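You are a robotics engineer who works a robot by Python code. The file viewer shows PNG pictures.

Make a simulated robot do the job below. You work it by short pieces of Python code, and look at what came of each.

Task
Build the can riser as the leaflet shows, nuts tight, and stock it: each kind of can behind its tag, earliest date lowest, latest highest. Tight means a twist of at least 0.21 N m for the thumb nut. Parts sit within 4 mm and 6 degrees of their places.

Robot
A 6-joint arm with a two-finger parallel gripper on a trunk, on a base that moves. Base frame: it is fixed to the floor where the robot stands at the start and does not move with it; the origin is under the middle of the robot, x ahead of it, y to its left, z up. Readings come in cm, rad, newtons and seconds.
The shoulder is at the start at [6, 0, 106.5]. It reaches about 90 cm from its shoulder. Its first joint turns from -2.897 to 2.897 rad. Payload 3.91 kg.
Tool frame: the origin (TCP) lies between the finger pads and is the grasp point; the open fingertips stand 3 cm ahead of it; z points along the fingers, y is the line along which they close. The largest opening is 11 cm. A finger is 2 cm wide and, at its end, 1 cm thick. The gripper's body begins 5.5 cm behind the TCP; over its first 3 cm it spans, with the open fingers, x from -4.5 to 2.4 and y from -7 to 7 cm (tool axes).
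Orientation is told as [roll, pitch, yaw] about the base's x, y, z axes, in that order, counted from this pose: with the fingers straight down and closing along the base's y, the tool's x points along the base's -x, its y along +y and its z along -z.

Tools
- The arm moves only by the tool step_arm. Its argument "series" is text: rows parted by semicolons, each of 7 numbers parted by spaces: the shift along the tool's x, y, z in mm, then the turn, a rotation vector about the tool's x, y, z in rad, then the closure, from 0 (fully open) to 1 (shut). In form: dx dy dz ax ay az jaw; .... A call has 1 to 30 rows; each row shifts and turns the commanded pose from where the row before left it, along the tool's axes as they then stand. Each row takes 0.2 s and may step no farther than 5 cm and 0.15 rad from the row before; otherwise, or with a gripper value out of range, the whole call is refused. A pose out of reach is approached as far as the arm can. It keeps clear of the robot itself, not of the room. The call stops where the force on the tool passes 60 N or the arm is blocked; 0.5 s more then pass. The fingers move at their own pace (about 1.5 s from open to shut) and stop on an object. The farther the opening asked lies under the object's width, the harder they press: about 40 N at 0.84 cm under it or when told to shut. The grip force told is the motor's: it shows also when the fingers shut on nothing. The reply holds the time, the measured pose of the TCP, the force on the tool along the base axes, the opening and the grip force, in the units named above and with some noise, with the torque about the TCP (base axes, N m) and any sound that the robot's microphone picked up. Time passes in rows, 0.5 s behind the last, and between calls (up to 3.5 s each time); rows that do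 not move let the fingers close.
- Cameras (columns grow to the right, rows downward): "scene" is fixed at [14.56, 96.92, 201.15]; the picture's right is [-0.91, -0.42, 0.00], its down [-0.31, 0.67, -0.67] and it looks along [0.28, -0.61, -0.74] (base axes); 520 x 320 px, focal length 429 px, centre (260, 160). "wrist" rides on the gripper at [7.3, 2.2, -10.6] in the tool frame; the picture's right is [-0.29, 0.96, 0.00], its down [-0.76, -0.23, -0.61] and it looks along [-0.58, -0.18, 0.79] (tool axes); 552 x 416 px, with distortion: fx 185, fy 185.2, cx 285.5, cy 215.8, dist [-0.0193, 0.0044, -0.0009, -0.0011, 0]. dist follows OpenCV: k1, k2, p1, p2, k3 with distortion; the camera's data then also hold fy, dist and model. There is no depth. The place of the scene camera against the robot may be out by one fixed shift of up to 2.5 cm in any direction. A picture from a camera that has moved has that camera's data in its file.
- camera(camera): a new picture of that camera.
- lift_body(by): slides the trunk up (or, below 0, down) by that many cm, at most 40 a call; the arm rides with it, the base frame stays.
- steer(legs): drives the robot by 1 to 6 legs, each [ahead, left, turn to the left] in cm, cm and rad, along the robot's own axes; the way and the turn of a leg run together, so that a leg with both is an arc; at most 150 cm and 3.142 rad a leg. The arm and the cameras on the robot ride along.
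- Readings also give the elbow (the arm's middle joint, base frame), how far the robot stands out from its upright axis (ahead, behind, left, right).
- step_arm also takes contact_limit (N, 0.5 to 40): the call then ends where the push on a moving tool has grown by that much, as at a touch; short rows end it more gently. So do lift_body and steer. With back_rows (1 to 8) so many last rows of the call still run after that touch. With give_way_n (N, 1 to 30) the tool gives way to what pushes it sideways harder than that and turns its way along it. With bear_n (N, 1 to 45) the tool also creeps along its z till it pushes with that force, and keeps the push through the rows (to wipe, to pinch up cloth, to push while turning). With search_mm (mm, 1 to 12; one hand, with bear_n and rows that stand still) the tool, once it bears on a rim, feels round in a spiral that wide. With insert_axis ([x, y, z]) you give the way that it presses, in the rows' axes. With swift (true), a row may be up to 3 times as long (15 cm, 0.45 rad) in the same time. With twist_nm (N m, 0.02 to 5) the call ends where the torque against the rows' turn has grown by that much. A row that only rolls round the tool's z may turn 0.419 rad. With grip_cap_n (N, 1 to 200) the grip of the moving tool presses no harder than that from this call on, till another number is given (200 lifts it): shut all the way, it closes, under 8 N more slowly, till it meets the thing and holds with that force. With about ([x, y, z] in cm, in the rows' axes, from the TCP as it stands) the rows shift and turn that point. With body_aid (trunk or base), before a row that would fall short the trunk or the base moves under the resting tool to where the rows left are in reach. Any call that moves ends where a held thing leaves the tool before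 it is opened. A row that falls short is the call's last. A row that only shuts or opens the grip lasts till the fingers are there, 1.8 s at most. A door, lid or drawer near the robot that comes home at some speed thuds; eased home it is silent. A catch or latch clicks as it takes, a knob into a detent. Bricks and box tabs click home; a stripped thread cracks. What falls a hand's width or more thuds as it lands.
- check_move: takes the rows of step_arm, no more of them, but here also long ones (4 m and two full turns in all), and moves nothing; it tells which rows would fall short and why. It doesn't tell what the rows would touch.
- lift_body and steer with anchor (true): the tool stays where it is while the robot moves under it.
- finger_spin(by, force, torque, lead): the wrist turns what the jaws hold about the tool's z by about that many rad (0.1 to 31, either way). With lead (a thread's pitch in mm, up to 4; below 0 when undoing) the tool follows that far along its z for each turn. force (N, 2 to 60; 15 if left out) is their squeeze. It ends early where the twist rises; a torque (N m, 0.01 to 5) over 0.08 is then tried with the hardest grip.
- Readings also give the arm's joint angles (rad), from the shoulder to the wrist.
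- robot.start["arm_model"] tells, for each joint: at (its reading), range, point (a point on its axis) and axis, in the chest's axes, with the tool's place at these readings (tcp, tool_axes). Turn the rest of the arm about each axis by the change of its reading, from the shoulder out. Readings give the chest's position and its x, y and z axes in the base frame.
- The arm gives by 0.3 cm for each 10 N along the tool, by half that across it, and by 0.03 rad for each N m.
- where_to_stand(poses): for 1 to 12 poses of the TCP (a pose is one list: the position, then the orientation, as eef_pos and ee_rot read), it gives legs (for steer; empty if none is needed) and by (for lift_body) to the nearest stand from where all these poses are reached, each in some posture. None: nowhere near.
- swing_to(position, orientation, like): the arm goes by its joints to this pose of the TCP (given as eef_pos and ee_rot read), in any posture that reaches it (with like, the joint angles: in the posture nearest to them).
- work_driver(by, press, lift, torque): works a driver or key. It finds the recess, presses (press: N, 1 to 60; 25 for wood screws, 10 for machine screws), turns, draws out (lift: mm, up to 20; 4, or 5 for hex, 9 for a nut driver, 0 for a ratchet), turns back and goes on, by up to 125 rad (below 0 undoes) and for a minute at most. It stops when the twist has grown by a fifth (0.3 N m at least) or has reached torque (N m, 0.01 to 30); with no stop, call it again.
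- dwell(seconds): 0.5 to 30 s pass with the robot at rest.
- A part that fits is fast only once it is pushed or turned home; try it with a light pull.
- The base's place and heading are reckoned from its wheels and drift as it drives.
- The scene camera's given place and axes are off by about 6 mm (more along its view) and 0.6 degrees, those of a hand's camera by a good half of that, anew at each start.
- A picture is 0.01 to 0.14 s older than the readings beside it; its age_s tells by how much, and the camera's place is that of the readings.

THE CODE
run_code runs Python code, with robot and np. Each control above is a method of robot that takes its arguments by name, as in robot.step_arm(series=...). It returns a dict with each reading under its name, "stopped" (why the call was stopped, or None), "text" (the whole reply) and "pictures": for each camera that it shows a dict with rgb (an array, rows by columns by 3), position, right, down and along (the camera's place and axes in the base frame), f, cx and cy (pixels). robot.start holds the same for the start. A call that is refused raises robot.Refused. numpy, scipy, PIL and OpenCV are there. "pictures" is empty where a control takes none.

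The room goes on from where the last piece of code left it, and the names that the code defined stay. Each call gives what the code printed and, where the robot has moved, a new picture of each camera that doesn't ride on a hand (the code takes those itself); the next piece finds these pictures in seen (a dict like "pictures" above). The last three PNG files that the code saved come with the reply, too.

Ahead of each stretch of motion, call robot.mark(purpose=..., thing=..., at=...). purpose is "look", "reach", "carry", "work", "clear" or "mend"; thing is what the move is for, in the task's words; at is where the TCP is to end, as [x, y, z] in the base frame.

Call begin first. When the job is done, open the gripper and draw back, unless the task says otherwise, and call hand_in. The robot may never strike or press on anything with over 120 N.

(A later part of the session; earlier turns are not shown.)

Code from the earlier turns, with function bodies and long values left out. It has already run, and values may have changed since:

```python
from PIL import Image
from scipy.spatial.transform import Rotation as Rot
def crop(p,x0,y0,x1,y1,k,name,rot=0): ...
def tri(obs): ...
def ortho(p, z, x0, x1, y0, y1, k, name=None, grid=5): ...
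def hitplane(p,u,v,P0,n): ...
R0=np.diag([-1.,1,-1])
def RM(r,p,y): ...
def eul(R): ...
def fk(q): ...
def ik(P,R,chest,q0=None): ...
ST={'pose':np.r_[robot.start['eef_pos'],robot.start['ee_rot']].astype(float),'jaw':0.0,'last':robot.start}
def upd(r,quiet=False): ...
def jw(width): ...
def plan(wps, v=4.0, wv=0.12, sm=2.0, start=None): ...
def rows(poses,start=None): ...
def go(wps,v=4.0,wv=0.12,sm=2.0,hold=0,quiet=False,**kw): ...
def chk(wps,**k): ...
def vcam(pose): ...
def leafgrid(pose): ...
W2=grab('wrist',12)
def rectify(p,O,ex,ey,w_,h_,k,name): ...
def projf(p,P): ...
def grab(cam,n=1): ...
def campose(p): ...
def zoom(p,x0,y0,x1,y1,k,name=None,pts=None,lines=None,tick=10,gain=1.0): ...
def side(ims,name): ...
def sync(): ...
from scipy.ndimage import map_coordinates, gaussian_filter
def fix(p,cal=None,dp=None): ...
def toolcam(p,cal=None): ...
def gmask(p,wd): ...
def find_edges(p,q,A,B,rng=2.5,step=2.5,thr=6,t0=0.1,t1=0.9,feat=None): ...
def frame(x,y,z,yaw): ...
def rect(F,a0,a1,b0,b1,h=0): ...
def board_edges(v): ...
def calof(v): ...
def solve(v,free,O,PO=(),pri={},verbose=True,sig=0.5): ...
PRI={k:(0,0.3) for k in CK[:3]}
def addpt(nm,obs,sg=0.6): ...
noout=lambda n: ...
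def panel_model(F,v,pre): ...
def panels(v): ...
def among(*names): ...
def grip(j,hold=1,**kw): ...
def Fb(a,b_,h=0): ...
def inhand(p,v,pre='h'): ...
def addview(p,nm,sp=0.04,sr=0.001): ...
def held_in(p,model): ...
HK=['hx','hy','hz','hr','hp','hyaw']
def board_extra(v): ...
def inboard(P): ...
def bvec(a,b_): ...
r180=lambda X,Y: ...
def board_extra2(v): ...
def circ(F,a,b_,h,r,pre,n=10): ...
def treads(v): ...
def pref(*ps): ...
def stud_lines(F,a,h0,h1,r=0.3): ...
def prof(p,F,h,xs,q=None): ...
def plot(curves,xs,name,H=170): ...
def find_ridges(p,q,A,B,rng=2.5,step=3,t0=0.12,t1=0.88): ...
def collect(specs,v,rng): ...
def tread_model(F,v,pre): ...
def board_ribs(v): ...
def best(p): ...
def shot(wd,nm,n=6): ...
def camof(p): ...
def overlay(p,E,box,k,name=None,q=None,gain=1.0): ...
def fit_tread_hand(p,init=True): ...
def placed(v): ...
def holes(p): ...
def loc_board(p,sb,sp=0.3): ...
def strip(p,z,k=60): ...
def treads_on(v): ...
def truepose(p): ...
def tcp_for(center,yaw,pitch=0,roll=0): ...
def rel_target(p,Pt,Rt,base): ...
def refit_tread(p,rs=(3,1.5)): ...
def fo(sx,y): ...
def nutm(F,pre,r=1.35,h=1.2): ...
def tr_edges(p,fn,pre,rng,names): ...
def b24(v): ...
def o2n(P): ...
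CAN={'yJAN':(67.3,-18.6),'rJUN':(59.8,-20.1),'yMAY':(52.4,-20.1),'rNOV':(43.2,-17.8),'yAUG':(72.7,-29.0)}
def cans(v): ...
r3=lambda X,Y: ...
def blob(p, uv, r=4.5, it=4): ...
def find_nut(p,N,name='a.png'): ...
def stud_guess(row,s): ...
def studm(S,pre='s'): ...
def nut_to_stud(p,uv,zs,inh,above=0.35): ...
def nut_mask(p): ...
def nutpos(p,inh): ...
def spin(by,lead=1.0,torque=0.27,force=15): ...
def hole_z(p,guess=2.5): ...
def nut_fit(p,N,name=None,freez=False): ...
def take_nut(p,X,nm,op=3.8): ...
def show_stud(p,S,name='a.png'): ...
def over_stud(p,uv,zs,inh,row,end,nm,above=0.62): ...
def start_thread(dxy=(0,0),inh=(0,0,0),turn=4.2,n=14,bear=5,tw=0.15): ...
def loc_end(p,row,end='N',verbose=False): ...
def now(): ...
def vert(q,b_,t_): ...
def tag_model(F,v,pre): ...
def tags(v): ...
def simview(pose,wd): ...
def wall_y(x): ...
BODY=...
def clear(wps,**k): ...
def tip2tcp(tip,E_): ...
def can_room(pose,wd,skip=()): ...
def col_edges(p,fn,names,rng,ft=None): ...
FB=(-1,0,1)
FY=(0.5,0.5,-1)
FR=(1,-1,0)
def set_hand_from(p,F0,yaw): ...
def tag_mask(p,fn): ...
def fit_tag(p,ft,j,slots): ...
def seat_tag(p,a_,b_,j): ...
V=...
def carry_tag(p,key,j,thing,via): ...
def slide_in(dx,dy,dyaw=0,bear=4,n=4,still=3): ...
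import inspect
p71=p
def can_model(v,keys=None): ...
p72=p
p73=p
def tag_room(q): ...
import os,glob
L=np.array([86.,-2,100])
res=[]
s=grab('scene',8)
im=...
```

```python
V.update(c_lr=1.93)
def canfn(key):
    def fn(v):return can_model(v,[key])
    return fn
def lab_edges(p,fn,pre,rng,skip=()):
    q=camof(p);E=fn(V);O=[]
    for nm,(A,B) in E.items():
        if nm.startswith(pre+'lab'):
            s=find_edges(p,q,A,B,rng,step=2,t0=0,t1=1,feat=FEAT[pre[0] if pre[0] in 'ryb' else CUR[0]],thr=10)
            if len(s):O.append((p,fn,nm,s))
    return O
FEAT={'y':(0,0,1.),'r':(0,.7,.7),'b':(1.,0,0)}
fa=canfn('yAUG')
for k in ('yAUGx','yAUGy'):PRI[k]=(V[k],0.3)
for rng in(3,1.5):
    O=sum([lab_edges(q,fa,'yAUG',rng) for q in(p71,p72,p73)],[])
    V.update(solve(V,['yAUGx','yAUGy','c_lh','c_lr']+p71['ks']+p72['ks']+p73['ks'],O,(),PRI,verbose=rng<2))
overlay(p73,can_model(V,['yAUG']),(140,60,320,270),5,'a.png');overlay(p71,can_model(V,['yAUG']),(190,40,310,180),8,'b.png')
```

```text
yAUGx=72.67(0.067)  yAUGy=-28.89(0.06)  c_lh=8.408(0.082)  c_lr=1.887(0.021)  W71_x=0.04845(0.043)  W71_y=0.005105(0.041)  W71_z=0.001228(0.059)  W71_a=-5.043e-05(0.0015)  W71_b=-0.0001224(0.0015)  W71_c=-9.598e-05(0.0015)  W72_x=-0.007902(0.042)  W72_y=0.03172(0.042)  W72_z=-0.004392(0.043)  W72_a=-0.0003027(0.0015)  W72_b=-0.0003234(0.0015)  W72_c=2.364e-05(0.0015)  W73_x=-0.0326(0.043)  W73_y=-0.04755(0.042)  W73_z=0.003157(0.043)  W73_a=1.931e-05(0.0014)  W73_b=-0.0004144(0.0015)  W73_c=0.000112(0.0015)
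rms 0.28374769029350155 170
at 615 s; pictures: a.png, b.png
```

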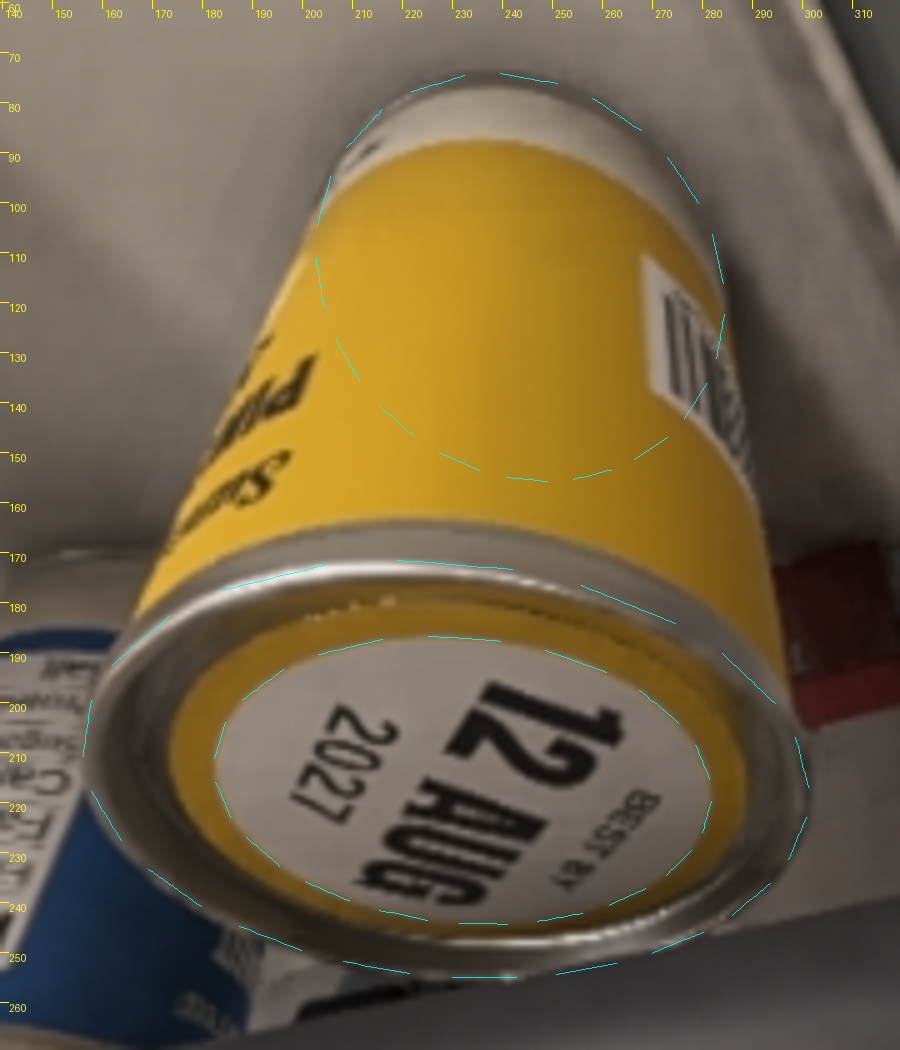

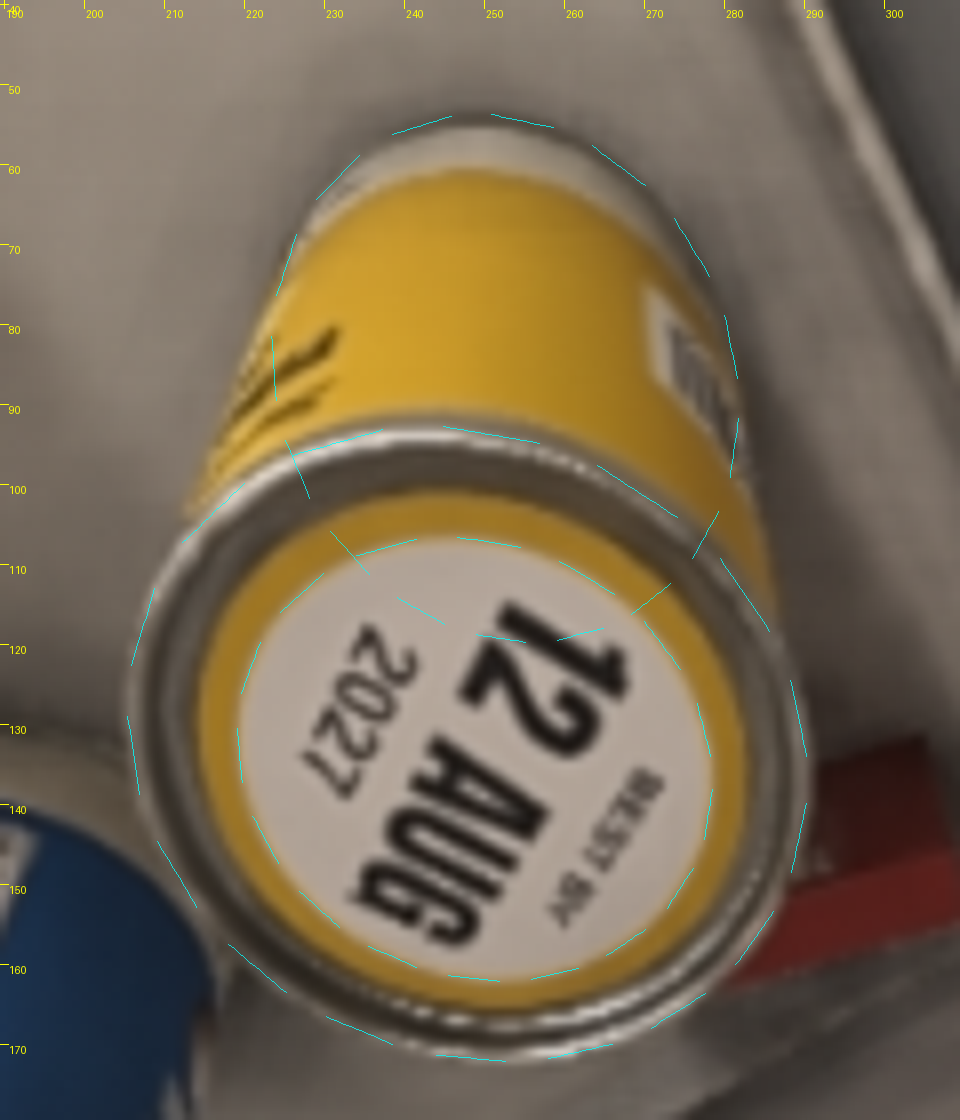

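```python
CAN['yAUG']=(V['yAUGx'],V['yAUGy'])
CZ={k:86.3 for k in CAN}
ROWX={2:3.8+V['bdx'],1:-3.8+V['adx'],0:V['qx']};ROWZ={2:V['bz']+V['az']+V['rise'],1:V['bz']+V['az'],0:V['bz']};ROWY={2:V['bdy'],1:V['ady'],0:0}
def pocket(row,j):
    P=Fb(ROWX[row],j*V['ty']+ROWY[row],0);P[2]=ROWZ[row];return P
JOB=[('rNOV',2,1),('yAUG',2,0),('bOCT',2,-1),('rJUN',1,1),('yMAY',1,0),('bJUL',1,-1),('rFEB',0,1),('yJAN',0,0),('bMAR',0,-1)]
PITCH=-0.2;DEP=2.1
def boxpts(x0,x1,y0,y1,z0,z1,s=1.0):
    g=lambda a,b:np.linspace(a,b,max(2,int((b-a)/s)+1))
    P=np.array([(x,y,z) for x in g(x0,x1) for y in g(y0,y1) for z in g(z0,z1)])
    m=np.isclose(P[:,0],x0)|np.isclose(P[:,0],x1)|np.isclose(P[:,1],y0)|np.isclose(P[:,1],y1)|np.isclose(P[:,2],z1);return P[m]
HB=np.vstack([boxpts(-4.5,2.4,-7,7,-8.5,-5.5),boxpts(-5.2,3,-7.2,7.2,-14,-9),boxpts(5.3,9.8,-0.8,5.2,-12.6,-8.6)])
def handpts(wd):
    f=[(x,s*(wd/2+t*f),z) for x in(-1,0,1) for s in(1,-1) for z,t in[(z_,1.1 if z_>0.9 else 1.55+0.06*(0.9-z_)) for z_ in np.r_[np.linspace(-5.5,0.89,12),1.5,2.2,3]] for f in(0,.5,1)]
    return np.vstack([HB,f])
def cyl_d(X,x,y,r,z0,z1):
    dr=np.hypot(X[:,0]-x,X[:,1]-y)-r;dz=np.maximum(X[:,2]-z1,z0-X[:,2])
    return float(np.where((dr>0)&(dz>0),np.hypot(dr,dz),np.maximum(dr,dz)).min())
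def box_d(X,lo,hi):
    d=np.maximum(np.array(lo)-X,X-np.array(hi));return float((np.linalg.norm(np.maximum(d,0),axis=1)+np.minimum(d.max(1),0)).min())
def room(pose,wd,skip=(),held=None,lim=2,cans=None):
    R=RM(*pose[3:6]);P=np.array(pose[:3]);X=P+handpts(wd)@R.T
    if held is not None:
        t=np.linspace(0,2*np.pi,24,endpoint=False);c0=P+R@held[0];ax=R@held[1];u=np.cross(ax,[1,0,0]);u/=np.linalg.norm(u);w=np.cross(ax,u)
        X=np.vstack([X]+[c0+h*ax+r*(np.outer(np.cos(t),u)+np.outer(np.sin(t),w)) for h,r in((0,2.65),(0,1.3),(2,2.65),(4,2.65),(6,2.65),(8.6,2.65))])
    o={}
    for k,(x,y,z) in (cans or {k:(*CAN[k],CZ[k]) for k in CAN}).items():
        if k not in skip:o[k]=cyl_d(X,x,y,2.67,z,z+8.7)
    c,s=np.cos(V['byaw']),np.sin(V['byaw']);Y=X-[V['bx'],V['by'],0];Y=np.c_[Y[:,0]*c+Y[:,1]*s,-Y[:,0]*s+Y[:,1]*c,Y[:,2]]
    for row in(1,2):
        o['tread%d'%row]=box_d(Y,(ROWX[row]-3.05,-14.5,80),(ROWX[row]+3.05,14.5,ROWZ[row]+0.6))
        o['nut%d'%row]=min(cyl_d(Y,ROWX[row],sg*12.8,1.7,80,ROWZ[row]+1.8) for sg in(1,-1))
    o['panel']=min(box_d(Y,(-7.1,sg*12.8-.6,80),(7.1,sg*12.8+.6,92.2)) for sg in(1,-1))
    o['tags']=box_d(Y,(-16.3,-10.3,80),(-15.05,10.3,90.2))
    o['wall']=float((X[:,1]-wall_y(X[:,0])).min())
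    Wc=P-R[:,2]*20;o['shelf']=max(74-(Wc[0]+6),129.5-(Wc[2]+6))
    return {k:round(v,2) for k,v in o.items() if v<lim}
def grasp_pose(c,z0,yaw,pitch=PITCH):
    E_=[0,pitch,yaw];zt=RM(*E_)[:,2];pad=np.array([c[0],c[1],z0+8.6-DEP/2])
    return np.r_[pad-zt*(3-DEP/2),E_]
cs={k:(*CAN[k],86.3) for k in CAN}
for k,row,j in JOB:
    print(k,'place',np.round(grasp_pose(pocket(row,j),ROWZ[row],-0.62)[:3],2),{a:b for a,b in room(grasp_pose(pocket(row,j),ROWZ[row],-0.62),6.3,[k],cans=cs).items()})
    for yaw in(-0.1,-0.35,-0.62,-0.8,-1.0,-1.2,-1.4,-1.6):
        print('    ',yaw,room(grasp_pose(cs[k],86.3,yaw),6.6,[k],cans=cs,lim=1.5))
    cs[k]=tuple(pocket(row,j))
```

```text
rNOV place [ 64.31  15.01 106.98] {}
     -0.1 {'bJUL': 0.09}
     -0.35 {'bJUL': 0.36}
     -0.62 {'bJUL': 1.2}
     -0.8 {}
     -1.0 {}
     -1.2 {}
     -1.4 {}
     -1.6 {}
yAUG place [ 63.04   7.73 106.98] {'rNOV': 0.15}
     -0.1 {}
     -0.35 {}
     -0.62 {}
     -0.8 {}
     -1.0 {}
     -1.2 {}
     -1.4 {}
     -1.6 {}
bOCT place [ 61.77   0.44 106.98] {'yAUG': 0.15}
     -0.1 {'bJUL': 0.71, 'wall': -2.1}
     -0.35 {'bJUL': 1.0, 'wall': -2.46}
     -0.62 {'wall': -2.3}
     -0.8 {'rFEB': 1.36, 'wall': -1.89}
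     -1.0 {'rFEB': 1.41, 'wall': -1.16}
     -1.2 {'rFEB': 1.25, 'wall': -0.17}
     -1.4 {'rFEB': 1.32, 'wall': 1.04}
     -1.6 {}
rJUN place [ 56.87  16.27 102.43] {}
     -0.1 {}
     -0.35 {}
     -0.62 {}
     -0.8 {'yJAN': 1.02, 'yMAY': 1.19}
     -1.0 {'yJAN': 0.48, 'yMAY': 0.39}
     -1.2 {'yJAN': 0.19, 'yMAY': -0.19}
     -1.4 {'yJAN': 0.22, 'yMAY': -0.28}
     -1.6 {'yJAN': 0.08, 'yMAY': -0.11}
yMAY place [ 55.6    8.99 102.43] {'rJUN': 0.15}
     -0.1 {'rFEB': 1.08}
     -0.35 {'rFEB': 1.39}
     -0.62 {}
     -0.8 {}
     -1.0 {}
     -1.2 {}
     -1.4 {}
     -1.6 {}
bJUL place [ 54.34   1.7  102.43] {'yMAY': 0.15}
     -0.1 {}
     -0.35 {}
     -0.62 {}
     -0.8 {}
     -1.0 {}
     -1.2 {}
     -1.4 {}
     -1.6 {}
rFEB place [49.4  17.52 97.46] {'tread1': 1.98}
     -0.1 {}
     -0.35 {}
     -0.62 {}
     -0.8 {}
     -1.0 {}
     -1.2 {}
     -1.4 {}
     -1.6 {}
yJAN place [48.13 10.23 97.46] {'rFEB': 0.15, 'tread1': 1.98}
     -0.1 {}
     -0.35 {}
     -0.62 {}
     -0.8 {}
     -1.0 {}
     -1.2 {}
     -1.4 {}
     -1.6 {}
bMAR place [46.86  2.94 97.46] {'yJAN': 0.15, 'tread1': 1.98}
     -0.1 {}
     -0.35 {}
     -0.62 {}
     -0.8 {}
     -1.0 {}
     -1.2 {}
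     -1.4 {}
     -1.6 {}
at 615 s; pictures: none, as the robot has not moved
```

```python
cs={k:(*CAN[k],86.3) for k in CAN}
for k,row,j in JOB:
    print(k)
    for yaw in(-0.7,-0.85,-0.95,-1.1):
        print('    ',yaw,room(grasp_pose(pocket(row,j),ROWZ[row],yaw),6.3,[k],cans=cs,lim=2.5))
    cs[k]=tuple(pocket(row,j))
```

```text
rNOV
     -0.7 {}
     -0.85 {}
     -0.95 {}
     -1.1 {}
yAUG
     -0.7 {'rNOV': 0.37}
     -0.85 {'rNOV': 0.86}
     -0.95 {'rNOV': 1.28}
     -1.1 {'rNOV': 1.97}
bOCT
     -0.7 {'yAUG': 0.37}
     -0.85 {'yAUG': 0.86}
     -0.95 {'yAUG': 1.28}
     -1.1 {'yAUG': 1.97}
rJUN
     -0.7 {'tread2': 2.05}
     -0.85 {'rNOV': 2.02, 'tread2': 1.81}
     -0.95 {'rNOV': 1.62, 'tread2': 1.71}
     -1.1 {'rNOV': 1.1, 'tread2': 1.62}
yMAY
     -0.7 {'rJUN': 0.37, 'rNOV': 2.35, 'tread2': 2.05}
     -0.85 {'rJUN': 0.86, 'rNOV': 2.19, 'yAUG': 2.02, 'tread2': 1.81}
     -0.95 {'rJUN': 1.28, 'rNOV': 2.05, 'yAUG': 1.62, 'tread2': 1.71}
     -1.1 {'rJUN': 1.97, 'rNOV': 1.71, 'yAUG': 1.1, 'tread2': 1.62}
bJUL
     -0.7 {'yMAY': 0.37, 'yAUG': 2.35, 'tread2': 2.05}
     -0.85 {'yMAY': 0.86, 'yAUG': 2.19, 'bOCT': 2.02, 'tread2': 1.81}
     -0.95 {'yMAY': 1.28, 'yAUG': 2.05, 'bOCT': 1.62, 'tread2': 1.71}
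     -1.1 {'yMAY': 1.97, 'yAUG': 1.71, 'bOCT': 1.1, 'tread2': 1.62}
rFEB
     -0.7 {'rJUN': 2.26, 'tread1': 1.78}
     -0.85 {'rJUN': 2.04, 'tread1': 1.48}
     -0.95 {'rJUN': 1.64, 'tread1': 1.34}
     -1.1 {'rJUN': 1.12, 'tread1': 1.21}
yJAN
     -0.7 {'rJUN': 1.98, 'yMAY': 2.26, 'rFEB': 0.37, 'tread1': 1.78}
     -0.85 {'rJUN': 1.86, 'yMAY': 2.04, 'rFEB': 0.86, 'tread1': 1.48}
     -0.95 {'rJUN': 1.71, 'yMAY': 1.64, 'rFEB': 1.28, 'tread1': 1.34}
     -1.1 {'rJUN': 1.43, 'yMAY': 1.12, 'rFEB': 1.97, 'tread1': 1.21}
bMAR
     -0.7 {'yJAN': 0.37, 'yMAY': 1.98, 'bJUL': 2.26, 'tread1': 1.78}
     -0.85 {'yJAN': 0.86, 'yMAY': 1.86, 'bJUL': 2.04, 'tread1': 1.48}
     -0.95 {'yJAN': 1.28, 'yMAY': 1.71, 'bJUL': 1.64, 'tread1': 1.34}
     -1.1 {'yJAN': 1.97, 'yMAY': 1.43, 'bJUL': 1.12, 'tread1': 1.21}
at 615 s; pictures: none, as the robot has not moved
```

```python
YP=-0.95;OPEN=6.8;NS=[76]
def snap(wd,like=None):
    nm='W%d'%NS[0];NS[0]+=1;p=shot(wd,nm);globals()[nm]=p
    for k in '_x _y _z _a _b _c'.split():V[nm+k]=V[like+k] if like else 0.
    return p
def path_room(wp,skip=(),held=None,show=False,**k):
    o={}
    for i,q in enumerate(plan(wp,**k)):
        d=room(q[:6],5.3 if held is not None else 11*(1-q[6]),skip,held)
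        if show:print(np.round(q,2),d)
        for a,b in d.items():
            if b<o.get(a,(9,))[0]:o[a]=(b,i)
    return o
def fit_can(p,key,verbose=True):
    fn=canfn(key)
    for k in(key+'x',key+'y'):PRI[k]=(V[k],0.5)
    for rng in(4,2.5,1.5):
        O=lab_edges(p,fn,key,rng);V.update(solve(V,[key+'x',key+'y'],O,(),PRI,verbose=verbose and rng<2))
    CAN[key]=(V[key+'x'],V[key+'y'])
    P,R=truepose(p);d=R.T@(np.array([*CAN[key],CZ[key]+8.6-DEP/2])-P);print('can at pad, tool axes',d)
    overlay(p,can_model(V,[key]),(170,90,400,290),5,'a.png',gain=1.2);return d
def reach_wp(key,yaw,vias,jaw0=None):
    G=grasp_pose(CAN[key],86.3,yaw);J=jw(OPEN)
    return G,vias+[(G[0],G[1],G[2]+4.6,*G[3:],J),(G[0],G[1],G[2]+2.2,*G[3:],J,1.6),(*G,J,1.1)]
p0=ST['pose'].copy()
G,wp=reach_wp('rNOV',YP,[(p0[0],p0[1],95.5,*p0[3:],jw(6.3),2),(43.5,11,100,0,-0.26,-0.33,jw(OPEN)),(43,-12,101.3,0,PITCH,YP+0.08,jw(OPEN))])
ST['jaw']=jw(6.3)
print(path_room(wp,v=4,wv=0.14,show=True));chk(wp,v=4,wv=0.14)
```

```text
[43.96 18.23 92.6   0.   -0.27 -0.17  0.43] {'tags': -0.23}
[43.96 18.16 93.99  0.   -0.27 -0.17  0.43] {'tags': 0.89}
[43.88 16.95 95.97  0.   -0.27 -0.2   0.42] {}
[43.71 14.22 97.99  0.   -0.27 -0.26  0.4 ] {}
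[43.53 10.77 99.53  0.   -0.26 -0.34  0.39] {}
[ 43.41   7.05 100.22   0.    -0.25  -0.42   0.38] {}
[ 43.33   3.18 100.44   0.    -0.24  -0.51   0.38] {}
[ 43.25  -0.69 100.66   0.    -0.23  -0.6    0.38] {}
[ 43.16  -4.56 100.88   0.    -0.22  -0.7    0.38] {}
[ 43.08  -8.43 101.09   0.    -0.21  -0.79   0.38] {}
[ 43.01 -12.28 101.05   0.    -0.2   -0.87   0.38] {}
[ 42.98 -15.65 100.49   0.    -0.2   -0.92   0.38] {}
[ 42.98 -17.31  99.33   0.    -0.2   -0.95   0.38] {'rNOV': 1.41}
[ 42.97 -17.48  97.97   0.    -0.2   -0.95   0.38] {'rNOV': 0.74}
[ 42.97 -17.48  96.8    0.    -0.2   -0.95   0.38] {'rNOV': 0.73}
[ 42.97 -17.48  96.03   0.    -0.2   -0.95   0.38] {'rNOV': 0.73}
[ 42.97 -17.48  95.76   0.    -0.2   -0.95   0.38] {'rNOV': 0.73}
{'tags': (-0.23, 0), 'rNOV': (0.73, 14)}
17 every row is in reach
at 615 s; pictures: scene
```

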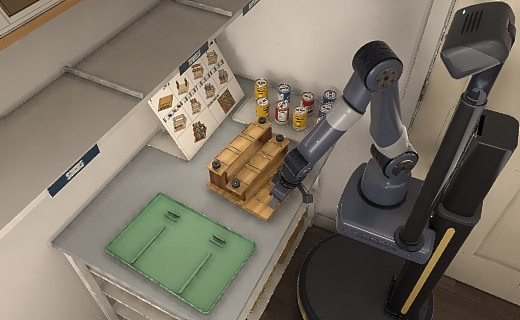

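```python
robot.mark(purpose='clear',thing='red tag',at=[p0[0],p0[1],95.5])
grip(jw(6.3),1)
robot.mark(purpose='reach',thing='red can, 21 NOV',at=list(G[:3]))
go(wp,v=4,wv=0.14)
p=snap(OPEN);print(now(),G);d=fit_can(p,'rNOV');crop(p,0,0,552,416,2,'b.png')
```

```text
t 615.6 pos [43.92, 18.23, 92.28] rot [0.003, -0.276, -0.171] F [0.4, -0.2, -1.1] T [0.02, 0.03, 0.02] w 6.27 gf 0.1 stop None
   > mean force: [0.09, 0.26, 0.26]
   > joints allow a turn about the tool's z of: [1.745, -4.189]
t 619.2 pos [42.93, -17.48, 96.15] rot [0.004, -0.208, -0.947] F [0.2, -0.1, 0.6] T [0.0, 0.04, -0.02] w 6.8 gf 0.1 stop None
   > joints allow a turn about the tool's z of: [2.443, -3.491]
[ 42.901 -17.41   96.046   0.005  -0.207  -0.948] [ 42.975 -17.485  95.761   0.     -0.2    -0.95 ]
rNOVx=42.98(0.0097)  rNOVy=-17.71(0.01)
rms 0.42440055276188804 50
can at pad, tool axes [ 0.166 -0.124  2.208]
at 619 s; pictures: scene, a.png, b.png
```

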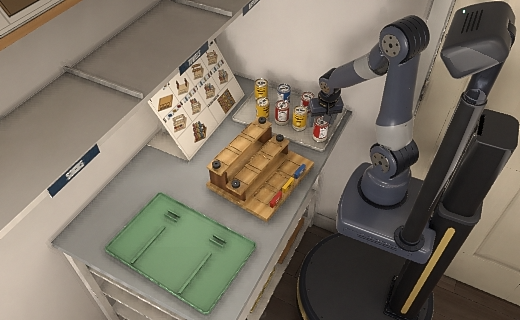

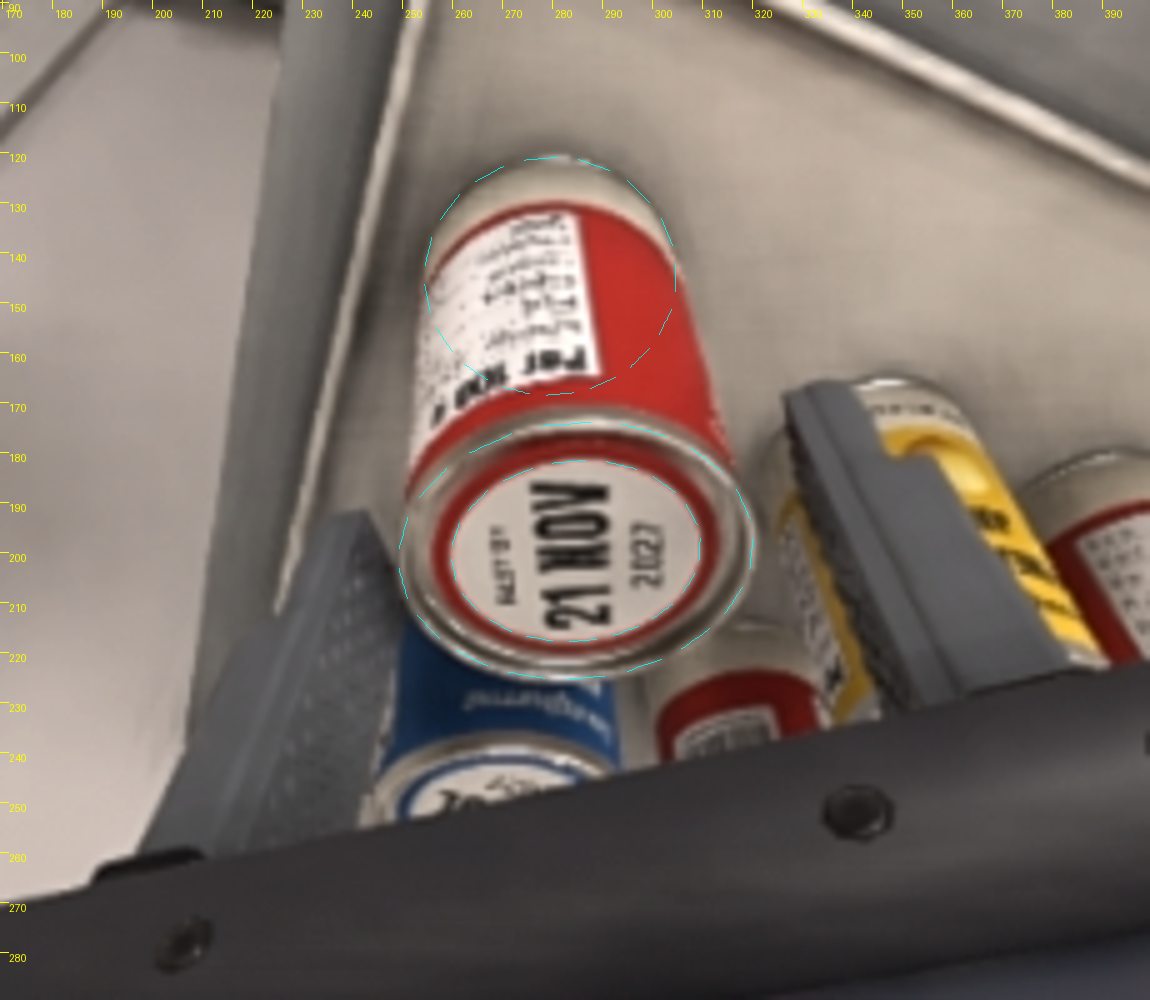

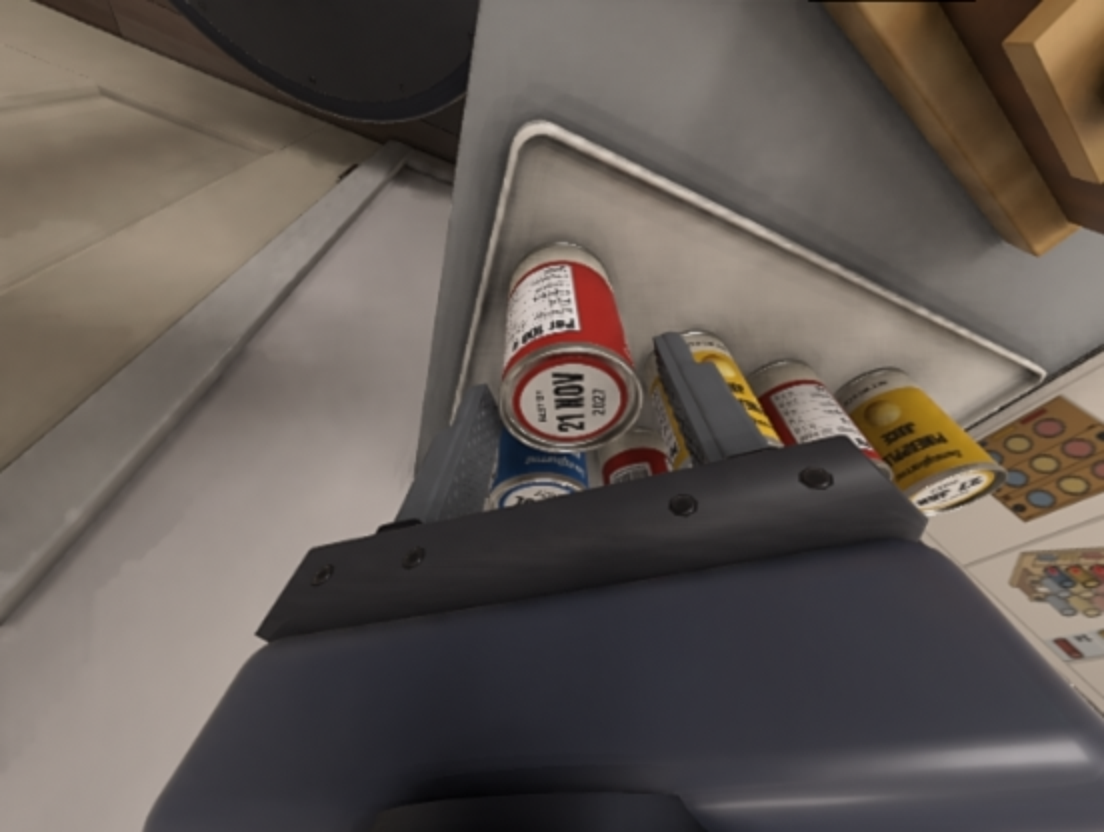

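```python
V.update(c_s0=1.3,c_sr=2.58)
def can_local(F,v,pre):
    E={};E.update(circ(F,0,0,v['c_lh'],v['c_lr'],pre+'lab',16));E.update(circ(F,0,0,v['c_h'],v['c_r'],pre+'top',16));E.update(circ(F,0,0,0.1,v['c_r'],pre+'bot',16));E.update(circ(F,0,0,v['c_s0'],v['c_sr'],pre+'slv',24));return E
def can_model(v,keys=None):
    E={}
    for k in (keys or CAN):E.update(can_local(frame(v[k+'x'],v[k+'y'],v[k+'z'],0),v,k))
    return E
FC={'r':FR,'y':FY,'b':FB}
def slv_edges(p,fn,pre,col,rng):
    q=camof(p);E=fn(V);O=[];S={n:e for n,e in E.items() if n.startswith(pre+'slv')};C=np.mean([(a+b)/2 for a,b in S.values()],0)
    for nm,(A,B) in S.items():
        n_=(A+B)/2-C;v_=q['position']-(A+B)/2
        if n_@v_/np.linalg.norm(n_)/np.linalg.norm(v_)<0.08:continue
        s=find_edges(p,q,A,B,rng,step=2,t0=0,t1=1,feat=FC[col],thr=8)
        if len(s):O.append((p,fn,nm,s))
    return O
fr=canfn('rNOV');fa=canfn('yAUG')
for rng in(3,1.5):
    O=slv_edges(p,fr,'rNOV','r',rng)+slv_edges(p73,fa,'yAUG','y',rng)+slv_edges(p71,fa,'yAUG','y',rng);V.update(solve(V,['c_s0','c_sr'],O,(),{},verbose=rng<2))
overlay(p,fr(V),(230,100,340,240),8,'b.png')
def take(d,dz=None):
    s=np.array([d[0],d[1],d[2]-(3-DEP/2) if dz is None else dz])
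    ser='0 0 0 0 0 0 1'
    if np.linalg.norm(s)>0.2:
        ser='%.2f %.2f %.2f 0 0 0 %.3f; '%(*(s*10),jw(6.2))+ser;ST['pose'][:3]+=RM(*ST['pose'][3:])@s
    r=upd(robot.step_arm(series=ser,grip_cap_n=25));ST['jaw']=1.0;return r
CUR=['r']
def fit_held(p,key,z0=None):
    CUR[0]=key[0];h=held_in(p,can_local)
    for k,sd in zip(HK,(.3,.15,.06,.03,.015,1e-4)):PRI[k]=(V[k],sd)
    for rng in(3,1.5):
        O=lab_edges(p,h,'h',rng)+slv_edges(p,h,'h',key[0],rng);V.update(solve(V,HK[:5],O,(),PRI,verbose=rng<2))
    F=held_in(p,lambda F,v,pre:F)(V);b=F(0,0,0);t=F(0,0,8.6);print('bottom',b,'lean',(t-b)[:2]/8.6)
    return h,b,t
r=take(d)
p=snap(5.3);P,R=truepose(p);u=R[:,1];C=np.array([*CAN['rNOV'],86.3]);C=C+u*((P-C)@u);C[2]=86.3
set_hand_from(p,C,p['tcp'][1][2]+np.pi/2)
h,b,t=fit_held(p,'rNOV');overlay(p,h(V),(230,100,340,240),8,'a.png');print(HK)
```

```text
c_s0=1.926(0.047)  c_sr=2.597(0.012)
rms 0.7330228405596839 90
t 620.7 pos [42.83, -17.45, 95.82] rot [0.002, -0.208, -0.945] F [-0.9, -0.3, 0.8] T [0.0, 0.04, 0.06] w 5.19 gf 21.8 stop None
   > joints allow a turn about the tool's z of: [2.443, -3.491]
in hand [-1.572  0.    -9.242] [0.207 0.003 1.571]
hx=-1.379(0.027)  hy=0.06485(0.027)  hz=-9.398(0.036)  hr=0.1827(0.0036)  hp=-0.007252(0.0036)
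rms 0.8265315418802277 70
bottom [ 43.137 -17.871  86.187] lean [-0.022  0.014]
['hx', 'hy', 'hz', 'hr', 'hp', 'hyaw']
at 621 s; pictures: scene, b.png, a.png
```

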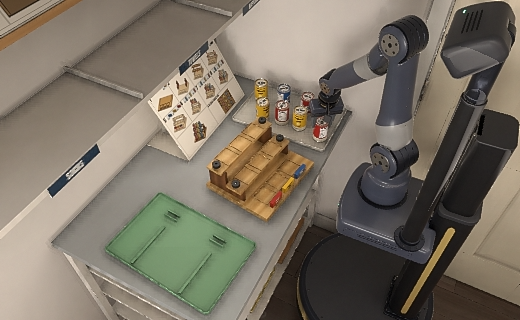

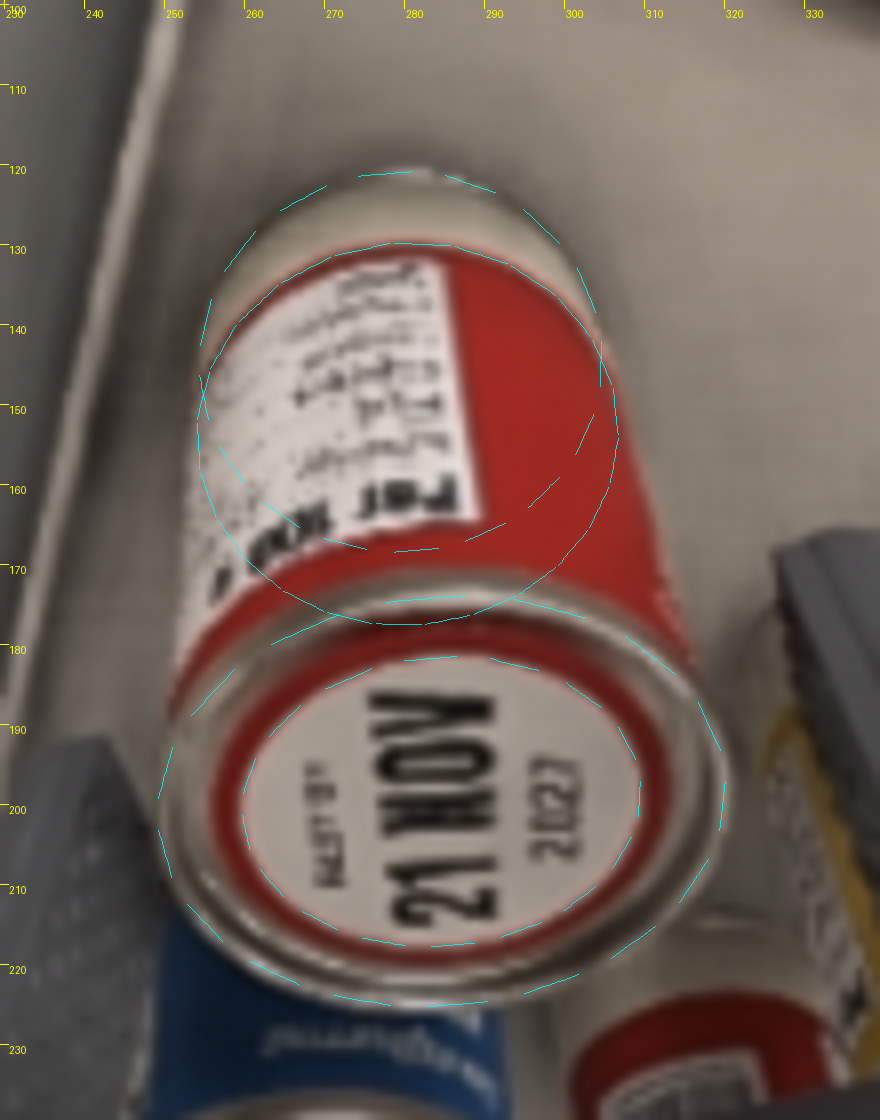

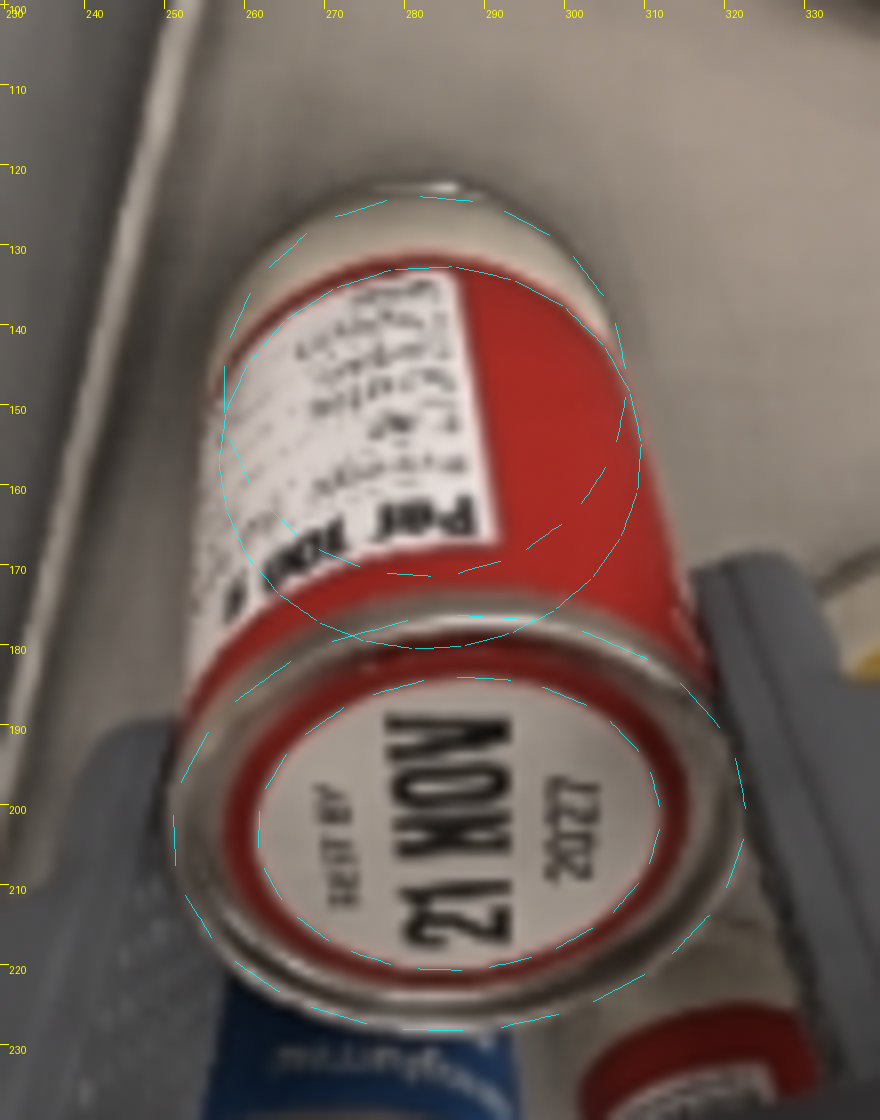

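```python
def find_pol(p,q,A,B,rng,feat,dvec,thr=8,step=2):
    uv=projf(q,np.array([A,B]));n=int(np.clip(np.linalg.norm(uv[1]-uv[0])/step,2,40));ts=(np.arange(n)+.5)/n;P=A+ts[:,None]*(B-A)
    c0=projf(q,P);tg=projf(q,P+0.01*(B-A))-c0;tg/=np.linalg.norm(tg,axis=1,keepdims=True)+1e-9;nm=np.c_[-tg[:,1],tg[:,0]]
    dd=projf(q,P+0.02*np.array(dvec))-c0;nm*=np.sign((dd*nm).sum(1))[:,None]
    ss=np.arange(-rng-.5,rng+.51,0.25);out=[];H,Wd=p['rgb'].shape[:2];im=p['rgbf']@np.array(feat,float)
    for t,c_,n_,g_ in zip(ts,c0,nm,tg):
        if not(4<c_[0]<Wd-5 and 4<c_[1]<H-5) or p['mask'][int(c_[1]),int(c_[0])]:continue
        pr=sum(map_coordinates(im,(c_+ss[:,None]*n_+o*g_).T[::-1],order=1) for o in(-1,0,1))/3
        g=pr[4:]-pr[:-4];s2=ss[2:-2];i=np.argmax(g)
        if g[i]<thr or i in(0,len(g)-1):continue
        lo=hi=i
        while lo>0 and g[lo-1]>0.6*g[i] and i-lo<5:lo-=1
        while hi<len(g)-1 and g[hi+1]>0.6*g[i] and hi-i<5:hi+=1
        wg=g[lo:hi+1]-0.6*g[i];s=(s2[lo:hi+1]*wg).sum()/wg.sum();out.append((t,*(c_+s*n_),*n_))
    return np.array(out).reshape(-1,5)
print(FR,FY,FB)
FS={'r':(0,-1.,0),'y':(0.5,0,-1.),'b':(-1.,0,0)}
def slv_edges(p,fn,pre,col,rng):
    q=camof(p);E=fn(V);O=[];S={n:e for n,e in E.items() if n.startswith(pre+'slv')};C=np.mean([(a+b)/2 for a,b in S.values()],0)
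    for nm,(A,B) in S.items():
        n_=(A+B)/2-C;v_=q['position']-(A+B)/2
        if n_@v_/np.linalg.norm(n_)/np.linalg.norm(v_)<0.05:continue
        s=find_pol(p,q,A,B,rng,FS[col],(0,0,1))
        if len(s):O.append((p,fn,nm,s))
    return O
def lab_edges(p,fn,pre,rng):
    q=camof(p);E=fn(V);O=[];S={n:e for n,e in E.items() if n.startswith(pre+'lab')};C=np.mean([(a+b)/2 for a,b in S.values()],0)
    for nm,(A,B) in S.items():
        s=find_pol(p,q,A,B,rng,FS[pre[0] if pre[0] in 'ryb' else CUR[0]],(A+B)/2-C,thr=10)
        if len(s):O.append((p,fn,nm,s))
    return O
for rng in(3,1.5):
    O=slv_edges(W76,fr,'rNOV','r',rng)+slv_edges(p73,fa,'yAUG','y',rng)+slv_edges(p71,fa,'yAUG','y',rng)+slv_edges(p72,fa,'yAUG','y',rng);V.update(solve(V,['c_s0','c_sr'],O,(),{},verbose=rng<2))
set_hand_from(p,C,p['tcp'][1][2]+np.pi/2)
h,b,t=fit_held(p,'rNOV');overlay(p,h(V),(230,100,340,240),8,'a.png');print(C)
```

```text
(1, -1, 0) (0.5, 0.5, -1) (-1, 0, 1)
c_s0=1.957(0.033)  c_sr=2.607(0.0082)
rms 0.41261643360286815 140
in hand [-1.572  0.    -9.242] [0.207 0.003 1.571]
hx=-1.648(0.017)  hy=-0.05881(0.021)  hz=-9.224(0.031)  hr=0.2046(0.0031)  hp=0.009607(0.0032)
rms 0.18501899354315154 62
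bottom [ 42.861 -17.7    86.302] lean [0.004 0.006]
[ 42.955 -17.729  86.3  ]
at 621 s; pictures: a.png
```

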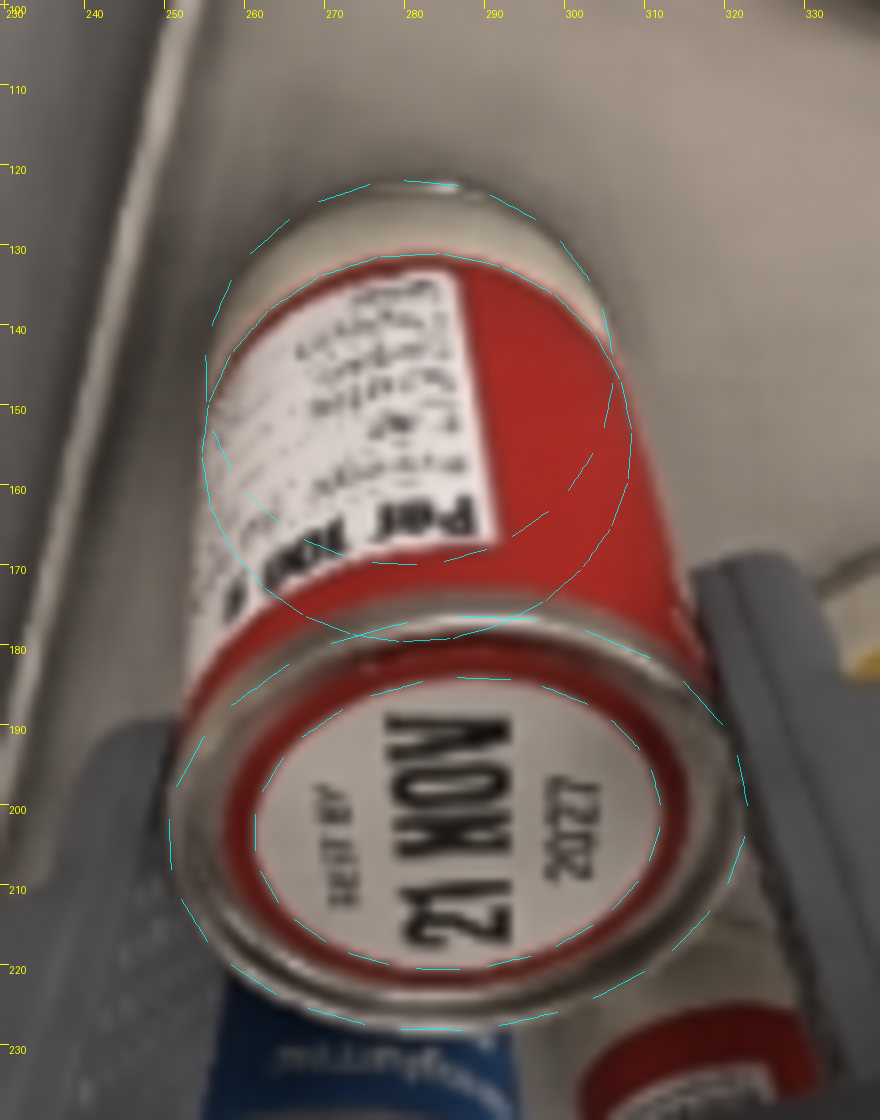

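```python
def heldvec():
    Rl=Rot.from_euler('xyz',[V['hr'],V['hp'],V['hyaw']]).as_matrix()
    return R0.T@np.array([V['hx'],V['hy'],V['hz']]),R0.T@Rl[:,2]
def hover_pose(row,j,h=1.1,yaw=None):
    Pt,Rt=tcp_for(pocket(row,j)+[0,0,h],(YP if yaw is None else yaw)+np.pi/2);return np.r_[Pt,eul(Rt)]
T=hover_pose(2,1);p0=ST['pose'].copy();print(T)
wp=[(p0[0],p0[1]+0.3,99,*p0[3:],1,2),(45,-11,106,*T[3:],1),(54,3,110.8,*T[3:],1),(T[0]-0.5,T[1]-0.7,T[2]+2.3,*T[3:],1),(*T,1,1.0)]
print(path_room(wp,['rNOV'],heldvec(),v=3.5,show=True));chk(wp,v=3.5)
```

```text
[ 64.447  14.984 107.986   0.01   -0.205  -0.95 ]
[ 42.81 -17.43  95.96   0.    -0.2   -0.95   1.  ] {}
[ 42.82 -17.29  97.32   0.    -0.2   -0.95   1.  ] {}
[ 43.06 -16.49  99.39   0.    -0.2   -0.95   1.  ] {}
[ 43.66 -14.77 101.72   0.    -0.2   -0.95   1.  ] {}
[ 44.46 -12.59 104.13   0.01  -0.2   -0.95   1.  ] {}
[ 45.6  -10.22 105.99   0.01  -0.2   -0.95   1.  ] {}
[ 47.19  -7.6  107.17   0.01  -0.2   -0.95   1.  ] {}
[ 48.93  -4.89 108.1    0.01  -0.2   -0.95   1.  ] {}
[ 50.67  -2.17 109.03   0.01  -0.2   -0.95   1.  ] {}
[ 52.42   0.54 109.95   0.01  -0.2   -0.95   1.  ] {}
[ 54.31   3.19 110.55   0.01  -0.2   -0.95   1.  ] {}
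[ 56.42   5.75 110.67   0.01  -0.2   -0.95   1.  ] {}
[ 58.64   8.26 110.56   0.01  -0.2   -0.95   1.  ] {}
[ 60.85  10.78 110.45   0.01  -0.2   -0.95   1.  ] {}
[ 62.85  13.04 110.24   0.01  -0.2   -0.95   1.  ] {}
[ 63.95  14.33 109.7    0.01  -0.2   -0.95   1.  ] {'nut2': 1.98}
[ 64.26  14.72 108.85   0.01  -0.2   -0.95   1.  ] {'tread2': 1.36, 'nut2': 1.27}
[ 64.4   14.91 108.21   0.01  -0.2   -0.95   1.  ] {'tread2': 0.73, 'nut2': 1.05}
[ 64.45  14.98 107.99   0.01  -0.2   -0.95   1.  ] {'tread2': 0.5, 'nut2': 0.98}
{'nut2': (0.98, 18), 'tread2': (0.5, 18)}
19 every row is in reach
at 621 s; pictures: scene
```

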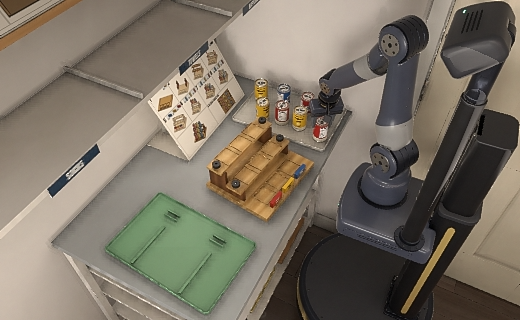

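```python
robot.mark(purpose='carry',thing='red can, 21 NOV',at=list(T[:3]-[0,0,1.1]))
go(wp,v=3.5)
p=snap(5.2);h,b,t=fit_held(p,'rNOV')
E=h(V);E.update(treads_on(V));E.update(board_ribs(V));E.update(board_edges(V))
overlay(p,E,(100,0,420,240),5,'a.png',gain=1.2);print(inboard(b),inboard(pocket(2,1)))
```

```text
t 625.5 pos [64.41, 14.92, 108.28] rot [0.01, -0.212, -0.95] F [0.5, -0.8, -1.8] T [-0.01, 0.02, 0.02] w 5.19 gf 22.4 stop None
   > joints allow a turn about the tool's z of: [1.571, -4.363]
hx=-1.651(0.016)  hy=-0.06865(0.021)  hz=-9.229(0.031)  hr=0.2053(0.0031)  hp=0.011(0.0032)
rms 0.19158198871694365 62
bottom [64.547 14.835 98.781] lean [-0.002  0.003]
[ 3.751  7.522 10.787] [3.833 7.491 9.525]
at 626 s; pictures: scene, a.png
```

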